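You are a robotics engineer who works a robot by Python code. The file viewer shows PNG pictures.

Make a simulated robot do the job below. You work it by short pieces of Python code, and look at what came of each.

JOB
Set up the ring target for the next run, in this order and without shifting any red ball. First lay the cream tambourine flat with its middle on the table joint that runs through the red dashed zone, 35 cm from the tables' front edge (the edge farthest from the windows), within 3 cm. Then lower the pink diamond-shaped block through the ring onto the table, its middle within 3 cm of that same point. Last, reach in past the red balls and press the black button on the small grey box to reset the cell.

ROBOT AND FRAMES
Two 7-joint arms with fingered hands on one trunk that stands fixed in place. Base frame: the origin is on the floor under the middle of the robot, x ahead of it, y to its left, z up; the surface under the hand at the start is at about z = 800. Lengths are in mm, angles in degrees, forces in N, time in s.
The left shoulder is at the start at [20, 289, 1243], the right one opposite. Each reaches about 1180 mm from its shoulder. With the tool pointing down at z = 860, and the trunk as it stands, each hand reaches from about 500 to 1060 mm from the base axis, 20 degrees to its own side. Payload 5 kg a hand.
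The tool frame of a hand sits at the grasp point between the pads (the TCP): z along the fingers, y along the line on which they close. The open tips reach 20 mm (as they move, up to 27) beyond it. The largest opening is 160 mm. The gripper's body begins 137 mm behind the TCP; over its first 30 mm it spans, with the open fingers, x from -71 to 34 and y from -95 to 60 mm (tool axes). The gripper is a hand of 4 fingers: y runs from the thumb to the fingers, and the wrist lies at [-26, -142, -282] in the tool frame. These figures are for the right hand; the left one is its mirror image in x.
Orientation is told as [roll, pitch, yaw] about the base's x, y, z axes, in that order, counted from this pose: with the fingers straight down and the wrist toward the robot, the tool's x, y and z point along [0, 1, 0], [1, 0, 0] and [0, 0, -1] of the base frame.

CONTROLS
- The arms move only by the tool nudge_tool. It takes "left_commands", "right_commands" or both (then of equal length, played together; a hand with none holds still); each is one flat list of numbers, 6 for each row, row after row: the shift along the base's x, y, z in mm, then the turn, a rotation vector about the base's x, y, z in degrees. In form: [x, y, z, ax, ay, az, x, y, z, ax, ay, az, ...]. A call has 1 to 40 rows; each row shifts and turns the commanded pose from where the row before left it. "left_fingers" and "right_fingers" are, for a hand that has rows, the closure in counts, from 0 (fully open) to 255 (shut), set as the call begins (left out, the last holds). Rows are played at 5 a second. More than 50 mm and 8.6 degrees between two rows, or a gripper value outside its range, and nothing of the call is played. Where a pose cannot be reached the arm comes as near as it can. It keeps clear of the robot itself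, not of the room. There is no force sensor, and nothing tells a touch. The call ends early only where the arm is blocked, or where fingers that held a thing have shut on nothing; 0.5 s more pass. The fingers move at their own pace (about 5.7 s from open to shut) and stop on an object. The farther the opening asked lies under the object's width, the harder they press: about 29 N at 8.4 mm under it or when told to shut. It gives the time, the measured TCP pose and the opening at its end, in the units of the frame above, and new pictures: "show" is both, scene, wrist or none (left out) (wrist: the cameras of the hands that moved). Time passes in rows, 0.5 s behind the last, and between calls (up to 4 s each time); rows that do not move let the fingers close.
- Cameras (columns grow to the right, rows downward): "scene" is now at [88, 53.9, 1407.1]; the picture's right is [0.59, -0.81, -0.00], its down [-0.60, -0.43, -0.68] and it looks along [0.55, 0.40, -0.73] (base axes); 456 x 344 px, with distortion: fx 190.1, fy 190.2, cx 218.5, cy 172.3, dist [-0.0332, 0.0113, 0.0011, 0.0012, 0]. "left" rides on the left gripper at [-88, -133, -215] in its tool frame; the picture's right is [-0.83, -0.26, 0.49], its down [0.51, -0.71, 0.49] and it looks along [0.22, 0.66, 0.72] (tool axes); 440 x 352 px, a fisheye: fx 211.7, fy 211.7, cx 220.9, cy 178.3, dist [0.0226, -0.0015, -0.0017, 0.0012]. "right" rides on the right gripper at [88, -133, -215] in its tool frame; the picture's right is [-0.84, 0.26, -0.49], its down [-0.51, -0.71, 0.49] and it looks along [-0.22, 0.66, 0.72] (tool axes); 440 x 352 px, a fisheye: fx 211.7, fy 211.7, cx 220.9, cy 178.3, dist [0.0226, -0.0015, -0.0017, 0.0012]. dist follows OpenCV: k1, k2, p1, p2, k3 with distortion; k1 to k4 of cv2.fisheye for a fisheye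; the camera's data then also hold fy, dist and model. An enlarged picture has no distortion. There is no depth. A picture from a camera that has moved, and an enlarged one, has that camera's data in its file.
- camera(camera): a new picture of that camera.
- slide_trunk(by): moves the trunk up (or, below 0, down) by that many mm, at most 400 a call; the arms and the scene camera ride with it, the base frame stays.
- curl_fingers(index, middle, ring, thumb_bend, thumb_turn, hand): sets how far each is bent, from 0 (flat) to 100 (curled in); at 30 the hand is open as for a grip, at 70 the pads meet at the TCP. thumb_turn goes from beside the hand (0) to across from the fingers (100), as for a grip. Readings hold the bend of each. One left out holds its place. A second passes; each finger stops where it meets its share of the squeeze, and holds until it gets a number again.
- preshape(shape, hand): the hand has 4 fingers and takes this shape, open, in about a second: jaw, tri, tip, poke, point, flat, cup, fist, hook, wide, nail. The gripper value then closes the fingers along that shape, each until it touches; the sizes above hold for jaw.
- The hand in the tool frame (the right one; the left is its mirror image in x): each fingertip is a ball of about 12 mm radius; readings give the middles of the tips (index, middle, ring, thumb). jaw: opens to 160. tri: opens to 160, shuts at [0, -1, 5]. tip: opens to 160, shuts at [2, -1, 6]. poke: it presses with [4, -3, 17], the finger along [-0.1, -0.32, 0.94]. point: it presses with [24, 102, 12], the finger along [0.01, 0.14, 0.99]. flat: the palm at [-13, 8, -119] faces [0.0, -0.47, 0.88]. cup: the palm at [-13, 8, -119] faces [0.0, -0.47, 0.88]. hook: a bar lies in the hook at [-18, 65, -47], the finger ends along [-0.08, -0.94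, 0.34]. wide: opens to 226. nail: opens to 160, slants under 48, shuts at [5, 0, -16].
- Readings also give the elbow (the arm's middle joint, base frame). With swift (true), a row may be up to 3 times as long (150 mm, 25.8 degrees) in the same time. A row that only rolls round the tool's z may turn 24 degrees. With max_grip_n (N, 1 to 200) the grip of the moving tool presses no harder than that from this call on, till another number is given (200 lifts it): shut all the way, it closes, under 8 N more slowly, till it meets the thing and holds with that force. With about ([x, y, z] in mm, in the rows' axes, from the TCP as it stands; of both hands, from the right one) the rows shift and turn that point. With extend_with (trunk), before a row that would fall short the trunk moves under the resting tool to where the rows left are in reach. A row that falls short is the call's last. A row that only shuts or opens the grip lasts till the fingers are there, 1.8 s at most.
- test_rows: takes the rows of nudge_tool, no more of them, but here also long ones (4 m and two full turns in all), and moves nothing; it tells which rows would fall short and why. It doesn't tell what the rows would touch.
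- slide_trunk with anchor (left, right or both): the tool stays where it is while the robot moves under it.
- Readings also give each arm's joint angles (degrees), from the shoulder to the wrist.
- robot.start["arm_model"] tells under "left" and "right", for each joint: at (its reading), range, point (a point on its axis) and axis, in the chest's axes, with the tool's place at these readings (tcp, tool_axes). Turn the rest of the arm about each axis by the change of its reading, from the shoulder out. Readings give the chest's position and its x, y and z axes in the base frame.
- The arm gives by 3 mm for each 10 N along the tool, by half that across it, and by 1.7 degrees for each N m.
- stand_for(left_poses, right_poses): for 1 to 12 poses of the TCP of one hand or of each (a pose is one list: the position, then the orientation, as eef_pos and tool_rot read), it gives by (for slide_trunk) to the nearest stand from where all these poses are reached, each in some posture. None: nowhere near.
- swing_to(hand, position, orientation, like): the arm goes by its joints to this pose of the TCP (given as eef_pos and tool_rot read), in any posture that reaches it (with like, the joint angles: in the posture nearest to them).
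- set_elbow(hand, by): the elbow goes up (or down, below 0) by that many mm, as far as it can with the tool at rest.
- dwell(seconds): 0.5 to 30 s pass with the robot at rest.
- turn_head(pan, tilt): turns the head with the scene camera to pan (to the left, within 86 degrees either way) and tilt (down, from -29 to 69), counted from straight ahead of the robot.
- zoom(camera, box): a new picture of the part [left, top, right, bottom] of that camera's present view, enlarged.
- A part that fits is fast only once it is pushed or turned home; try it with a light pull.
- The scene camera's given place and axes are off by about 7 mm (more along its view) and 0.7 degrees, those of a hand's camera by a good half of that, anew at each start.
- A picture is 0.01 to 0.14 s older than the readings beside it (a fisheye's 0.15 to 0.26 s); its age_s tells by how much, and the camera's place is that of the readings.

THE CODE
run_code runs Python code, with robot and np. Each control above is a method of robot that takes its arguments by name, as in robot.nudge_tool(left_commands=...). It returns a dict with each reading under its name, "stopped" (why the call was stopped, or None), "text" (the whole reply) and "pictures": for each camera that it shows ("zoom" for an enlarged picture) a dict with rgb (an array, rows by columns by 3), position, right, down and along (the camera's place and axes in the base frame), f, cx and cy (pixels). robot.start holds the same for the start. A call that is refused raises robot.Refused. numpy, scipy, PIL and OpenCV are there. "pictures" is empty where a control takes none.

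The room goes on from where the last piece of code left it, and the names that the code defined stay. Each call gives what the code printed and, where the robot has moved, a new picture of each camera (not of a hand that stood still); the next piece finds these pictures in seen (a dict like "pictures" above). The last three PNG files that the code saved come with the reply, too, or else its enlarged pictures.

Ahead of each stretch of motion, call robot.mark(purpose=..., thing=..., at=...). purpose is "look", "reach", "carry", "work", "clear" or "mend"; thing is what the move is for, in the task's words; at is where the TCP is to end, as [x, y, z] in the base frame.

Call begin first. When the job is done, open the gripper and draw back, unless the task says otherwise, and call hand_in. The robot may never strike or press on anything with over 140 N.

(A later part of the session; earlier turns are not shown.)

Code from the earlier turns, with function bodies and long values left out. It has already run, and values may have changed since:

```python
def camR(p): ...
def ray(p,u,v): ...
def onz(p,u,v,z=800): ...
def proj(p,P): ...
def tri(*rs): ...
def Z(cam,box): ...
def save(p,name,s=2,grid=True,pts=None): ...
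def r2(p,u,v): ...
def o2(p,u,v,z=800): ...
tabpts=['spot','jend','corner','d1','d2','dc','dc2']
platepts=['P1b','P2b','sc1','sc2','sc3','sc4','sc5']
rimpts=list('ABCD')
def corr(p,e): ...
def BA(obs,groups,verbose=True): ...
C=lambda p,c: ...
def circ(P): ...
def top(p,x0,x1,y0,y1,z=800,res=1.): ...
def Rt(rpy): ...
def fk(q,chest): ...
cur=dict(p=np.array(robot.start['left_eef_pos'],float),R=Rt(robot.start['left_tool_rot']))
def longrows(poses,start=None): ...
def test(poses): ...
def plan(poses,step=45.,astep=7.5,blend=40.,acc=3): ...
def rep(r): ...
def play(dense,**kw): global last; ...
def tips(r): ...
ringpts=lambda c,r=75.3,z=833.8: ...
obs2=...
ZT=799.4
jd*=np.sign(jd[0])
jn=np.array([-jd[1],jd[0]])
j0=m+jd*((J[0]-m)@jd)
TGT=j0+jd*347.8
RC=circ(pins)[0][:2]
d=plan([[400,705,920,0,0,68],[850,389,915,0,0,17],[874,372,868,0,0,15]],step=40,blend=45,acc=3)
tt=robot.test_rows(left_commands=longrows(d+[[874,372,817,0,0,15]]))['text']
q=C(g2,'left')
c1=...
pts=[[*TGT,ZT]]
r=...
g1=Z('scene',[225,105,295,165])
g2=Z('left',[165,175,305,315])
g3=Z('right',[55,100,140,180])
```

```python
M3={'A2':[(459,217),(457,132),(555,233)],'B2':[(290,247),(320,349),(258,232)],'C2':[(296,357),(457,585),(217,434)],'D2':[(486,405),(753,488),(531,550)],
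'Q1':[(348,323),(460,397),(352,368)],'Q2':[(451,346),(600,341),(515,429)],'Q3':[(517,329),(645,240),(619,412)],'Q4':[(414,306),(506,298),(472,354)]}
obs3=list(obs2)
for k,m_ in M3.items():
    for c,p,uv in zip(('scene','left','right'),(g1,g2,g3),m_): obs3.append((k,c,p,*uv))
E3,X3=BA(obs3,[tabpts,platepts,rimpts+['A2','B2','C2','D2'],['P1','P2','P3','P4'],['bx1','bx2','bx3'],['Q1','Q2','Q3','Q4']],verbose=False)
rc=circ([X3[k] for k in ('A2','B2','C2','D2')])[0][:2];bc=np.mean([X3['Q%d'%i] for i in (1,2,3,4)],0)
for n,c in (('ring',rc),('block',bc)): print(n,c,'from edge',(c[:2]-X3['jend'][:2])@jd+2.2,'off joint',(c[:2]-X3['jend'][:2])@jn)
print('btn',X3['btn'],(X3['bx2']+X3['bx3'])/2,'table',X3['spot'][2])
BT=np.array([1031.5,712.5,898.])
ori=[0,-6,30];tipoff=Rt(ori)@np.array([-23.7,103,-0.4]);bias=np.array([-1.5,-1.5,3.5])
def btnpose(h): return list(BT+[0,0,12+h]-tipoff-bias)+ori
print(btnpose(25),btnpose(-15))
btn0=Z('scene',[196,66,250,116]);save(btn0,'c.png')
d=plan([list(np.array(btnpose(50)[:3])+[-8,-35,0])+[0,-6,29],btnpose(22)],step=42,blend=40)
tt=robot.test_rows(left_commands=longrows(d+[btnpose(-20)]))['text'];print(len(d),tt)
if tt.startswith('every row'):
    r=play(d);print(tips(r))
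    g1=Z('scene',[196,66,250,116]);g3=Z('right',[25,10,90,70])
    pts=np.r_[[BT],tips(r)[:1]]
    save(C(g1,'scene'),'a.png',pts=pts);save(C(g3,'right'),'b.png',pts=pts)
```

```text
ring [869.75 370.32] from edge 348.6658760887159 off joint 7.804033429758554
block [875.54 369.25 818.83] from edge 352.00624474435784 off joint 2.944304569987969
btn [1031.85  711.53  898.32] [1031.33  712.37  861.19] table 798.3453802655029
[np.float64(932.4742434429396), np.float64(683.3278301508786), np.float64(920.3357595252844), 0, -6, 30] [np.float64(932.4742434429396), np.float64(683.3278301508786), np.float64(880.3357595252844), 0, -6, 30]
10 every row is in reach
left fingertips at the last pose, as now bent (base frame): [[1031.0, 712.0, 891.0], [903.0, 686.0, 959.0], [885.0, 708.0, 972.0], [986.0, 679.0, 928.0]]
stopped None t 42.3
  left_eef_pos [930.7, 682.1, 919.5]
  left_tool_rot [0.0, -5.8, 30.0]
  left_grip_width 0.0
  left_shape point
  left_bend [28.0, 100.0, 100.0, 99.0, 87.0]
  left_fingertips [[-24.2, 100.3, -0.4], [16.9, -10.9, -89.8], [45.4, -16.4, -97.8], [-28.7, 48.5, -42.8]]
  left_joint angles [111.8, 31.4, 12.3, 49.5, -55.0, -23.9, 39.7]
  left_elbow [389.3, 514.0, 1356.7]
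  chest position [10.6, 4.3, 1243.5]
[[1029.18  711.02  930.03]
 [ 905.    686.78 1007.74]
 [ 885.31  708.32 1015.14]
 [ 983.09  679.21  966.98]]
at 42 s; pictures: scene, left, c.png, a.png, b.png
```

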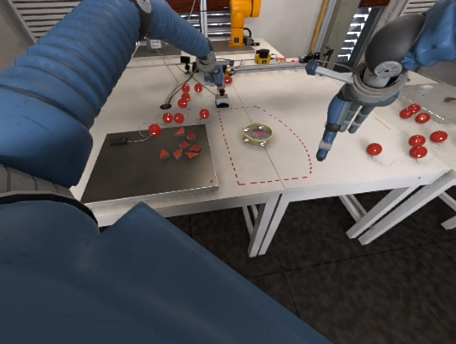

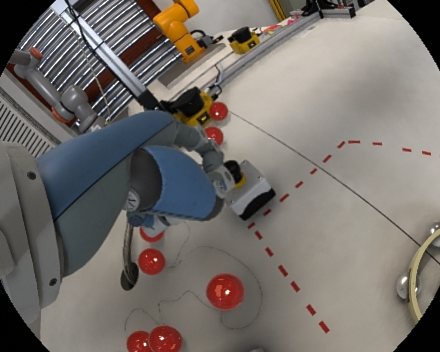

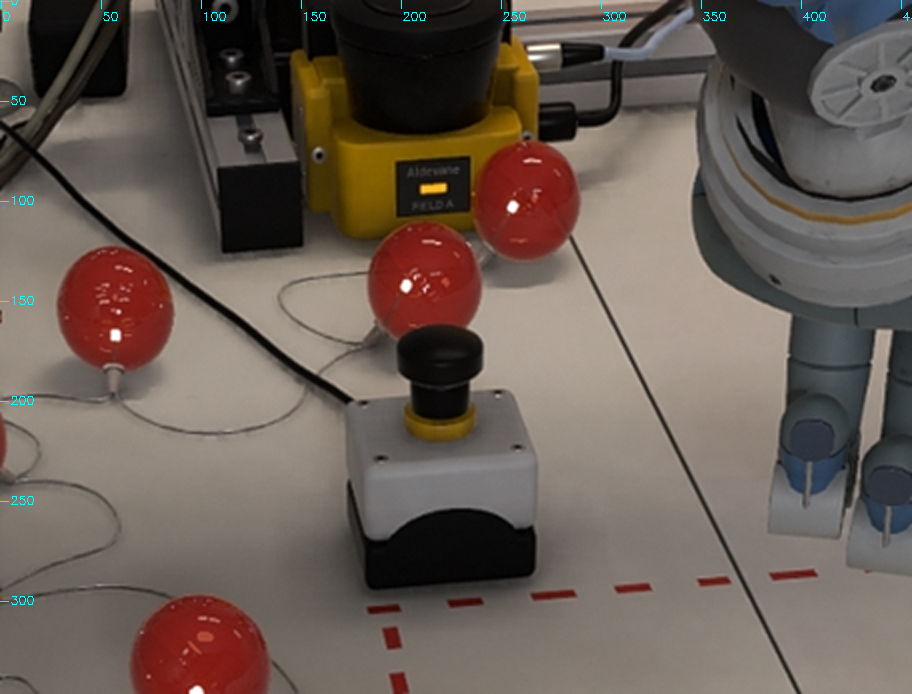

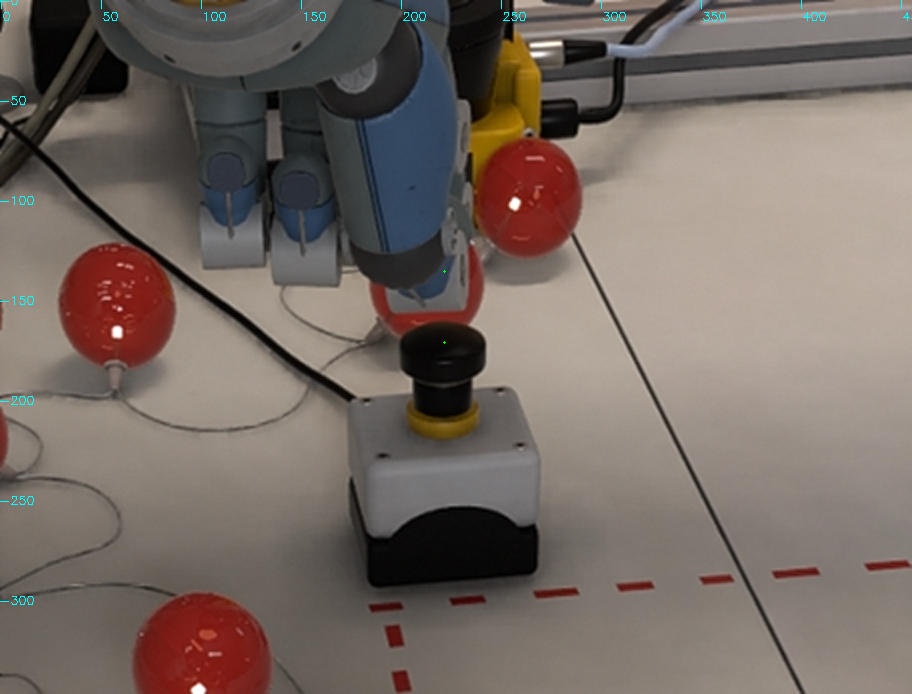

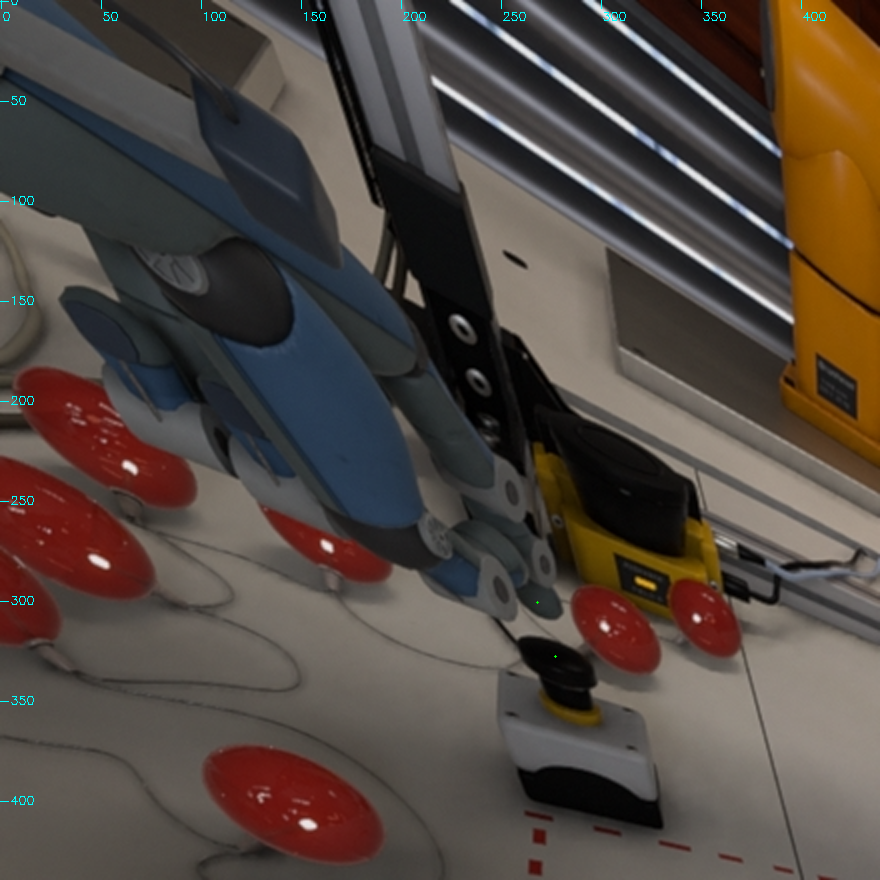

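```python
pre_s=g1
pre_l=Z('left',[205,145,290,230]);save(C(pre_l,'left'),'a.png',pts=np.r_[[BT],tips(r)[:1],[X3['bx1'],X3['bx2'],X3['bx3']]])
```

```text
at 42 s; pictures: a.png
```

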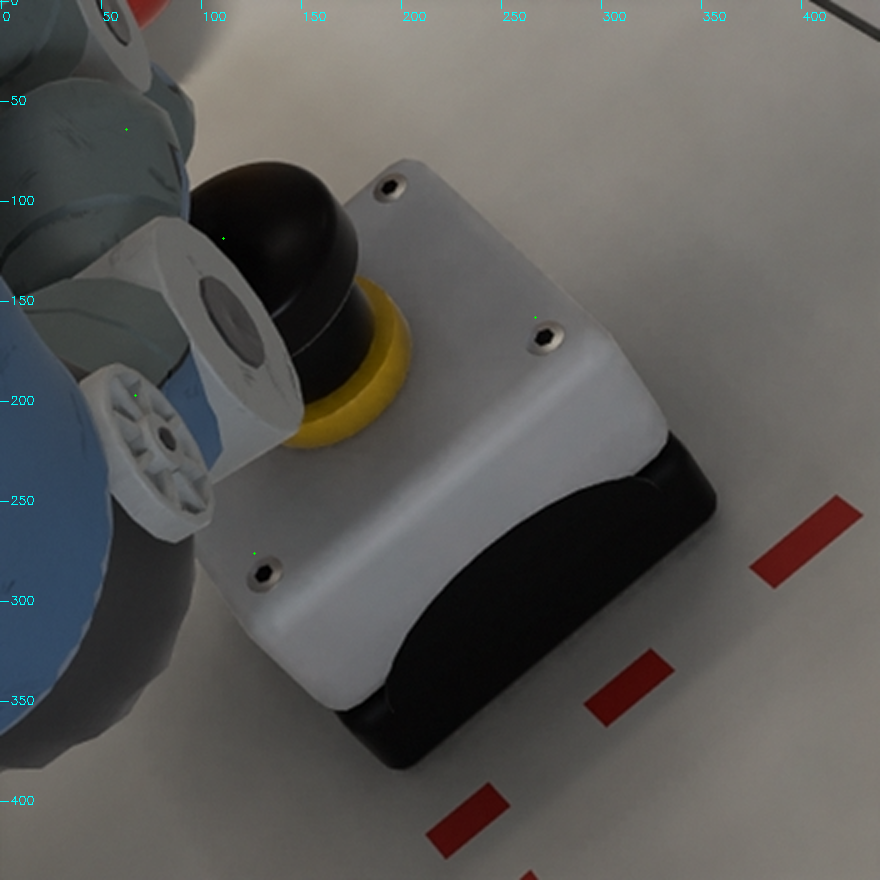

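```python
q=C(pre_l,'left');print((o2(q,390,187,861)+o2(q,264,574,861))/2)
p0=cur['p'].copy();pp=p0+[-1,-0.5,-31]
robot.mark(purpose='work',thing='black button on the small grey box',at=[float(round(v)) for v in pp])
r=play(plan([list(pp)+ori],step=10,acc=2));print(tips(r))
g1=Z('scene',[196,66,250,116]);g3=Z('right',[36,28,76,70]);g2=Z('left',[190,130,275,215])
save(g1,'a.png');save(g3,'b.png');save(g2,'c.png')
```

```text
[1028.54  710.6   861.  ]
stopped None t 43.8
  left_eef_pos [930.5, 681.9, 892.8]
  left_tool_rot [-0.3, -6.8, 29.9]
  left_grip_width 0.0
  left_shape point
  left_bend [28.0, 100.0, 100.0, 99.0, 87.0]
  left_fingertips [[-23.9, 101.7, 0.1], [16.9, -10.9, -89.8], [45.4, -16.4, -97.8], [-28.7, 48.5, -42.8]]
  left_joint angles [109.9, 30.5, 9.8, 50.1, -55.3, -19.5, 43.0]
  left_elbow [396.0, 512.3, 1344.0]
  chest position [11.0, 3.9, 1241.8]
[[1029.95  711.52  904.87]
 [ 903.25  686.27  980.59]
 [ 883.48  707.82  987.73]
 [ 982.03  678.69  941.19]]
at 44 s; pictures: scene, left, a.png, b.png, c.png
```

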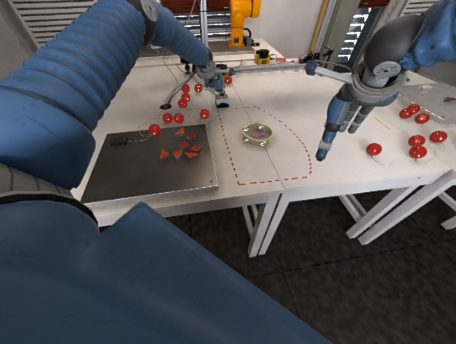

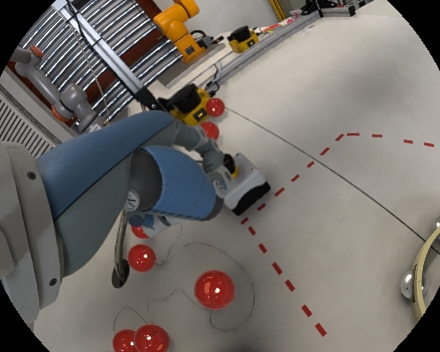

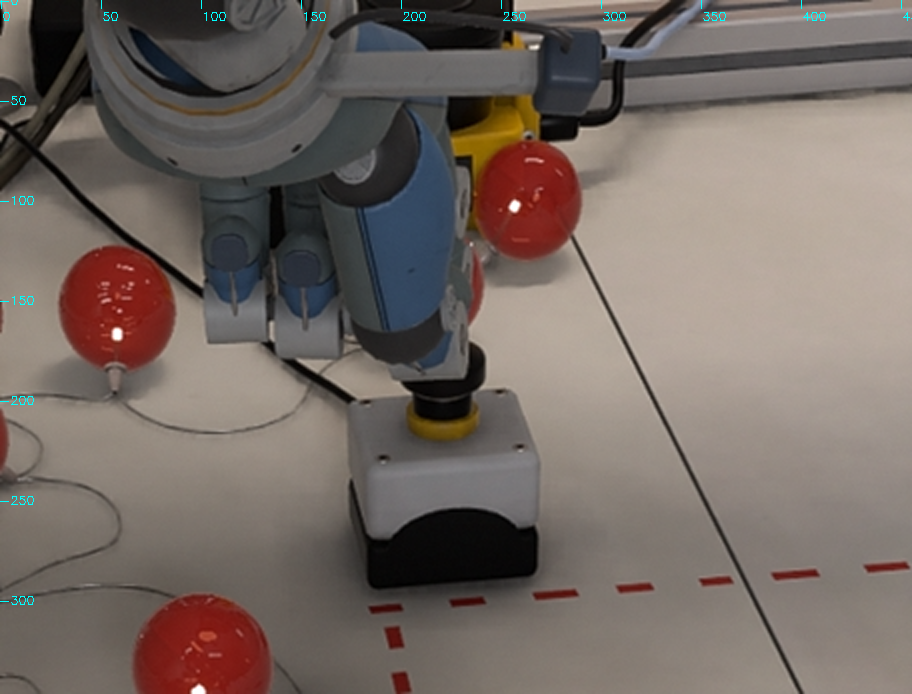

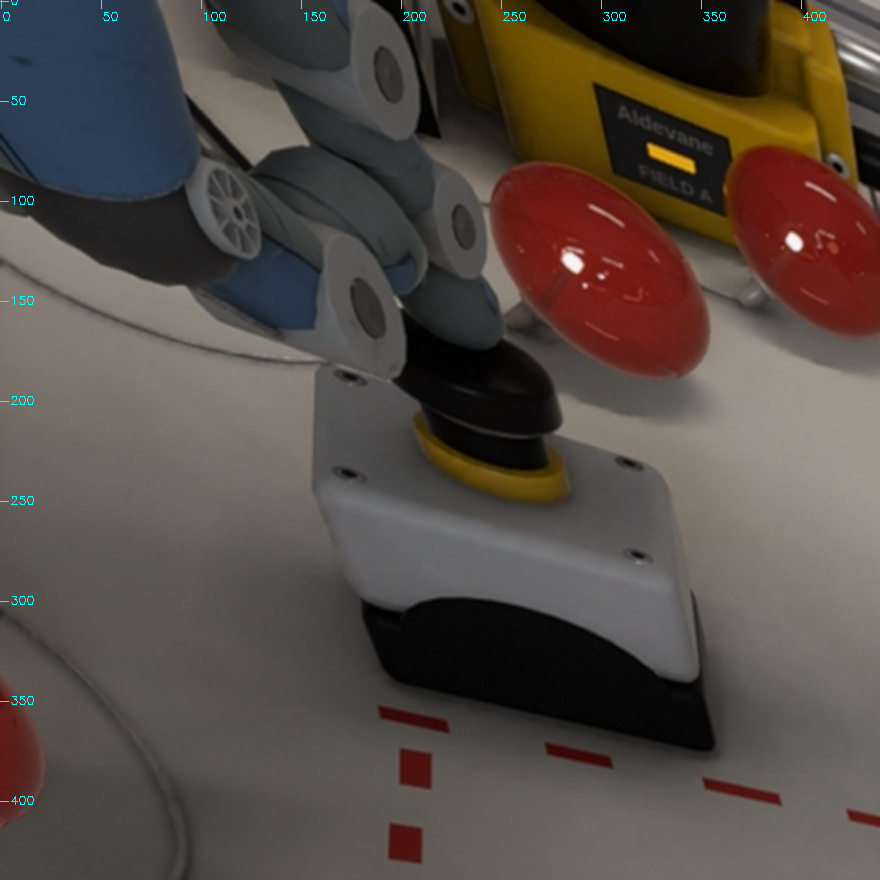

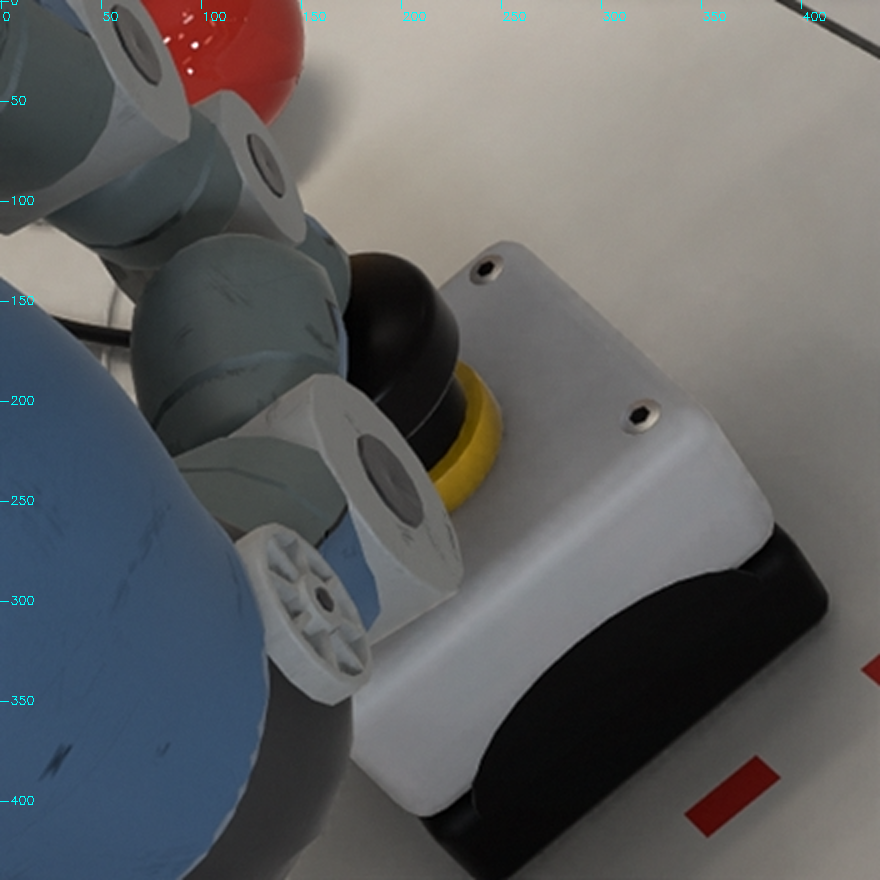

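```python
mid_s,mid_r=g1,g3
r=play([list(pp+[-0.5,-0.3,-5])+ori]);print(tips(r))
g1=Z('scene',[196,66,250,116]);g3=Z('right',[36,28,76,70])
save(g1,'a.png');save(g3,'b.png')
```

```text
stopped None t 44.6
  left_eef_pos [932.2, 682.3, 890.6]
  left_tool_rot [-0.8, -7.4, 29.9]
  left_grip_width 0.0
  left_shape point
  left_bend [27.0, 100.0, 100.0, 99.0, 87.0]
  left_fingertips [[-23.9, 101.7, 0.1], [16.9, -10.9, -89.8], [45.4, -16.4, -97.8], [-28.7, 48.5, -42.8]]
  left_joint angles [109.5, 30.9, 10.5, 50.4, -58.4, -18.8, 45.7]
  left_elbow [395.5, 514.3, 1340.2]
  chest position [9.4, 3.0, 1244.0]
[[1031.52  711.84  903.93]
 [ 903.78  686.9   978.01]
 [ 883.94  708.49  984.84]
 [ 983.08  679.14  939.68]]
at 45 s; pictures: scene, a.png, b.png
```

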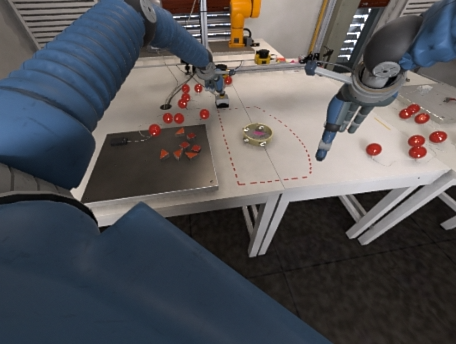

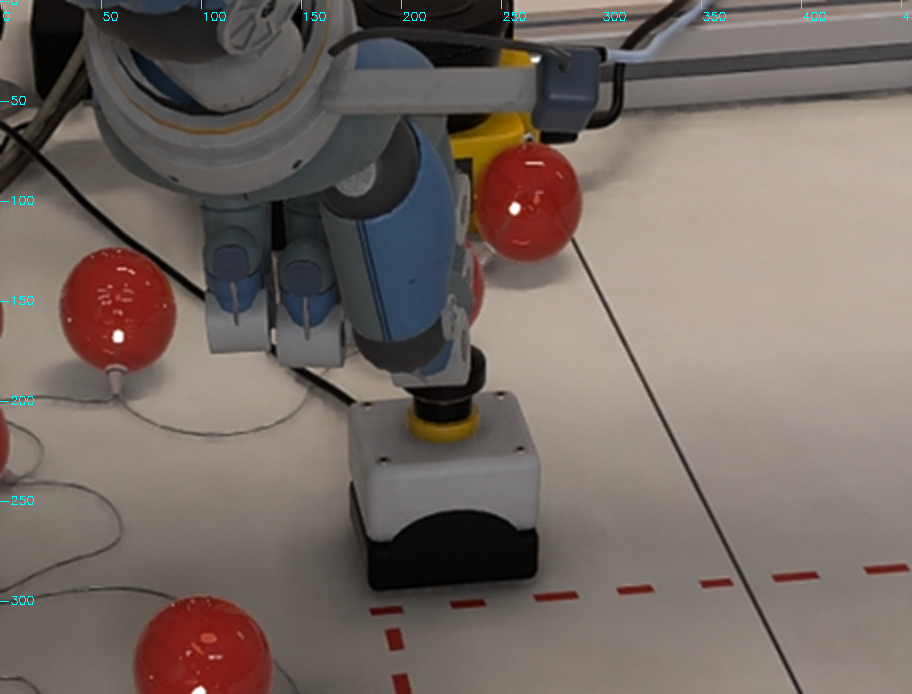

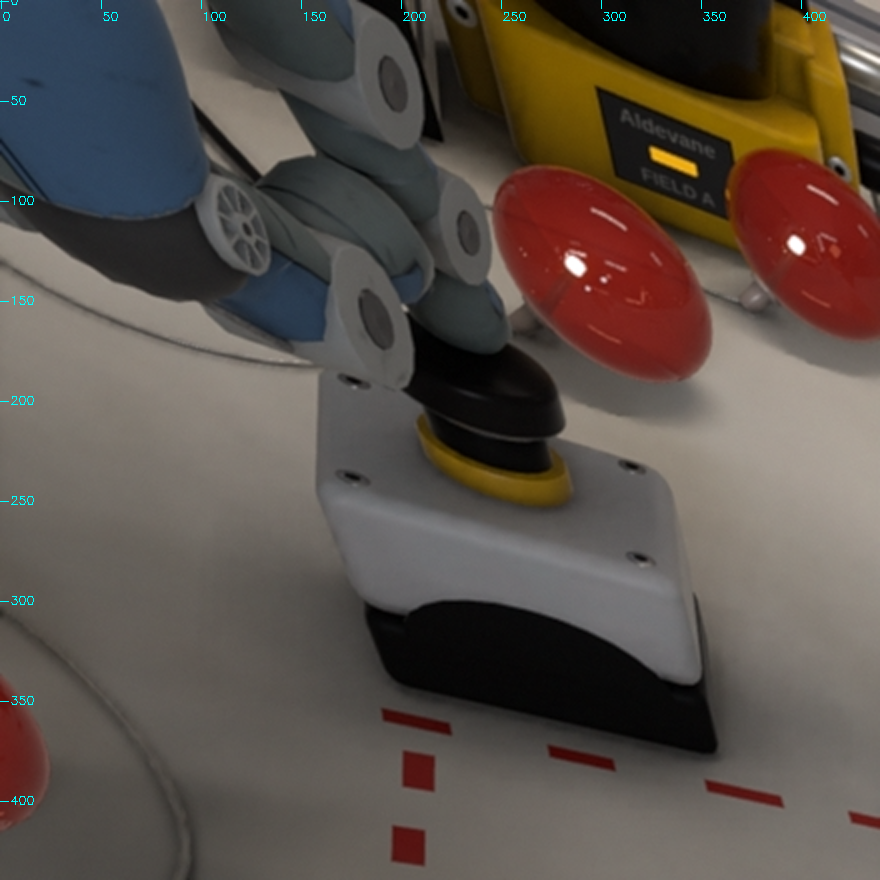

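```python
robot.mark(purpose='clear',thing='black button on the small grey box',at=[720,500,1060])
r=play(plan([[930,682,975,0,-6,30],[720,500,1060,0,0,15]],step=42,blend=45,acc=3))
r=robot.preshape(shape='jaw',hand='left');rep(r)
f1=Z('scene',[100,80,230,190]);f2=Z('scene',[196,66,250,116]);f3=Z('scene',[205,95,325,200])
save(f1,'a.png');save(f2,'b.png');save(C(f3,'scene'),'c.png',pts=np.r_[ringpts(rc),[bc]])
```

```text
stopped None t 47.5
  left_eef_pos [719.1, 497.7, 1065.9]
  left_tool_rot [-0.1, 0.0, 14.9]
  left_grip_width 153.3
  left_shape point
  left_bend [28.0, 100.0, 100.0, 99.0, 87.0]
  left_fingertips [[-23.8, 99.9, 0.6], [16.9, -10.9, -89.8], [45.4, -16.4, -97.8], [-28.7, 48.5, -42.8]]
  left_joint angles [154.6, 26.6, -3.3, 103.5, -66.4, -18.8, 51.1]
  left_elbow [222.0, 489.7, 1591.1]
  chest position [10.0, 4.2, 1242.3]
stopped None t 48.4
  left_eef_pos [719.3, 497.4, 1065.8]
  left_tool_rot [-0.4, 0.2, 14.8]
  left_grip_width 147.3
  left_shape jaw
  left_bend [30.0, 33.0, 33.0, 33.0, 97.0]
  left_fingertips [[-11.0, 92.1, 5.2], [19.2, 86.0, 6.8], [47.9, 87.4, 0.4], [-2.0, -83.2, 5.5]]
  left_joint angles [154.6, 26.9, -3.1, 103.4, -66.3, -19.0, 50.8]
  left_elbow [221.5, 492.4, 1588.5]
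  chest position [10.2, 4.1, 1242.3]
at 49 s; pictures: scene, left, a.png, b.png, c.png
```

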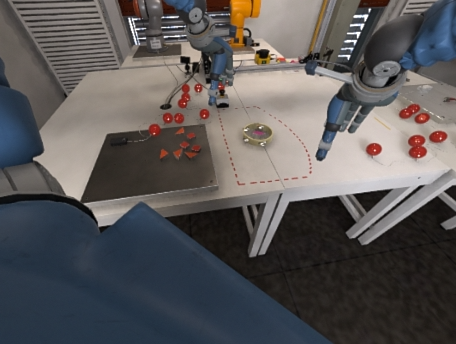

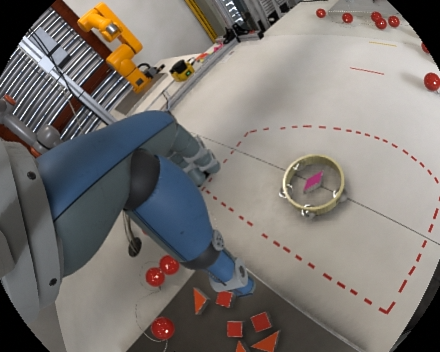

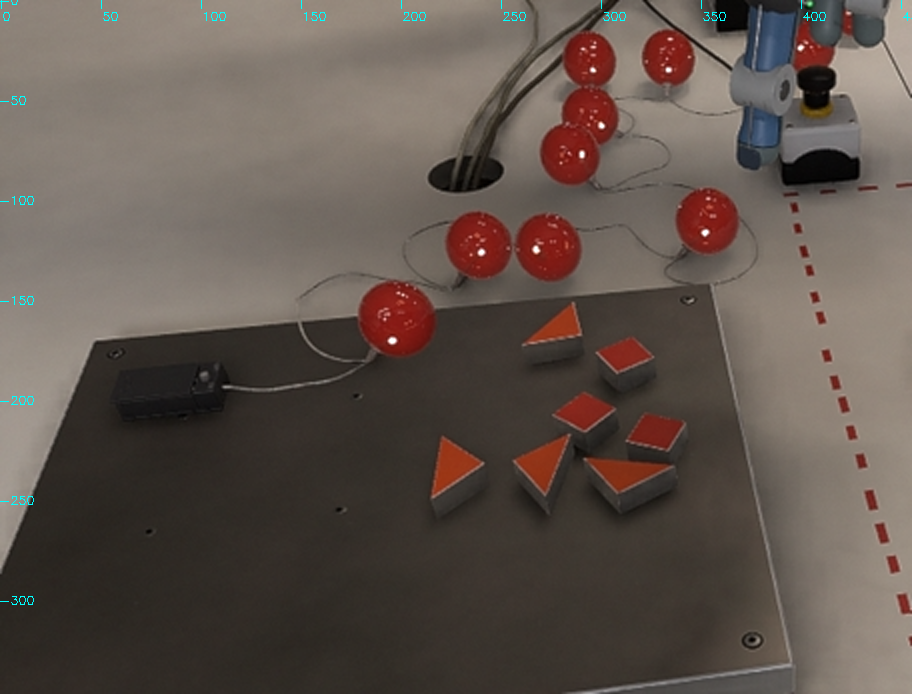

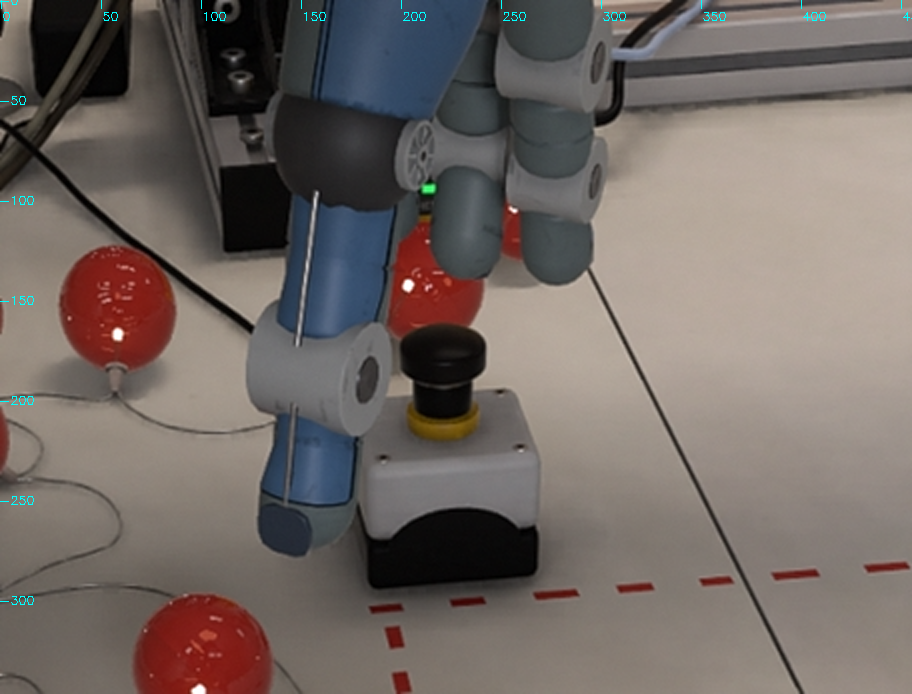

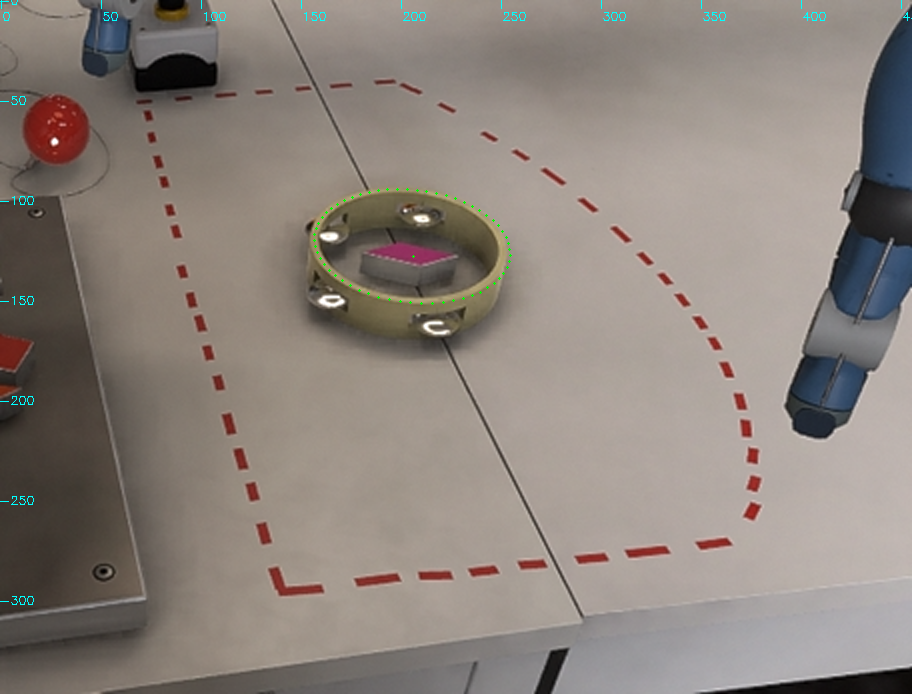

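Request:
hand_in()

```text
Handed in.
```

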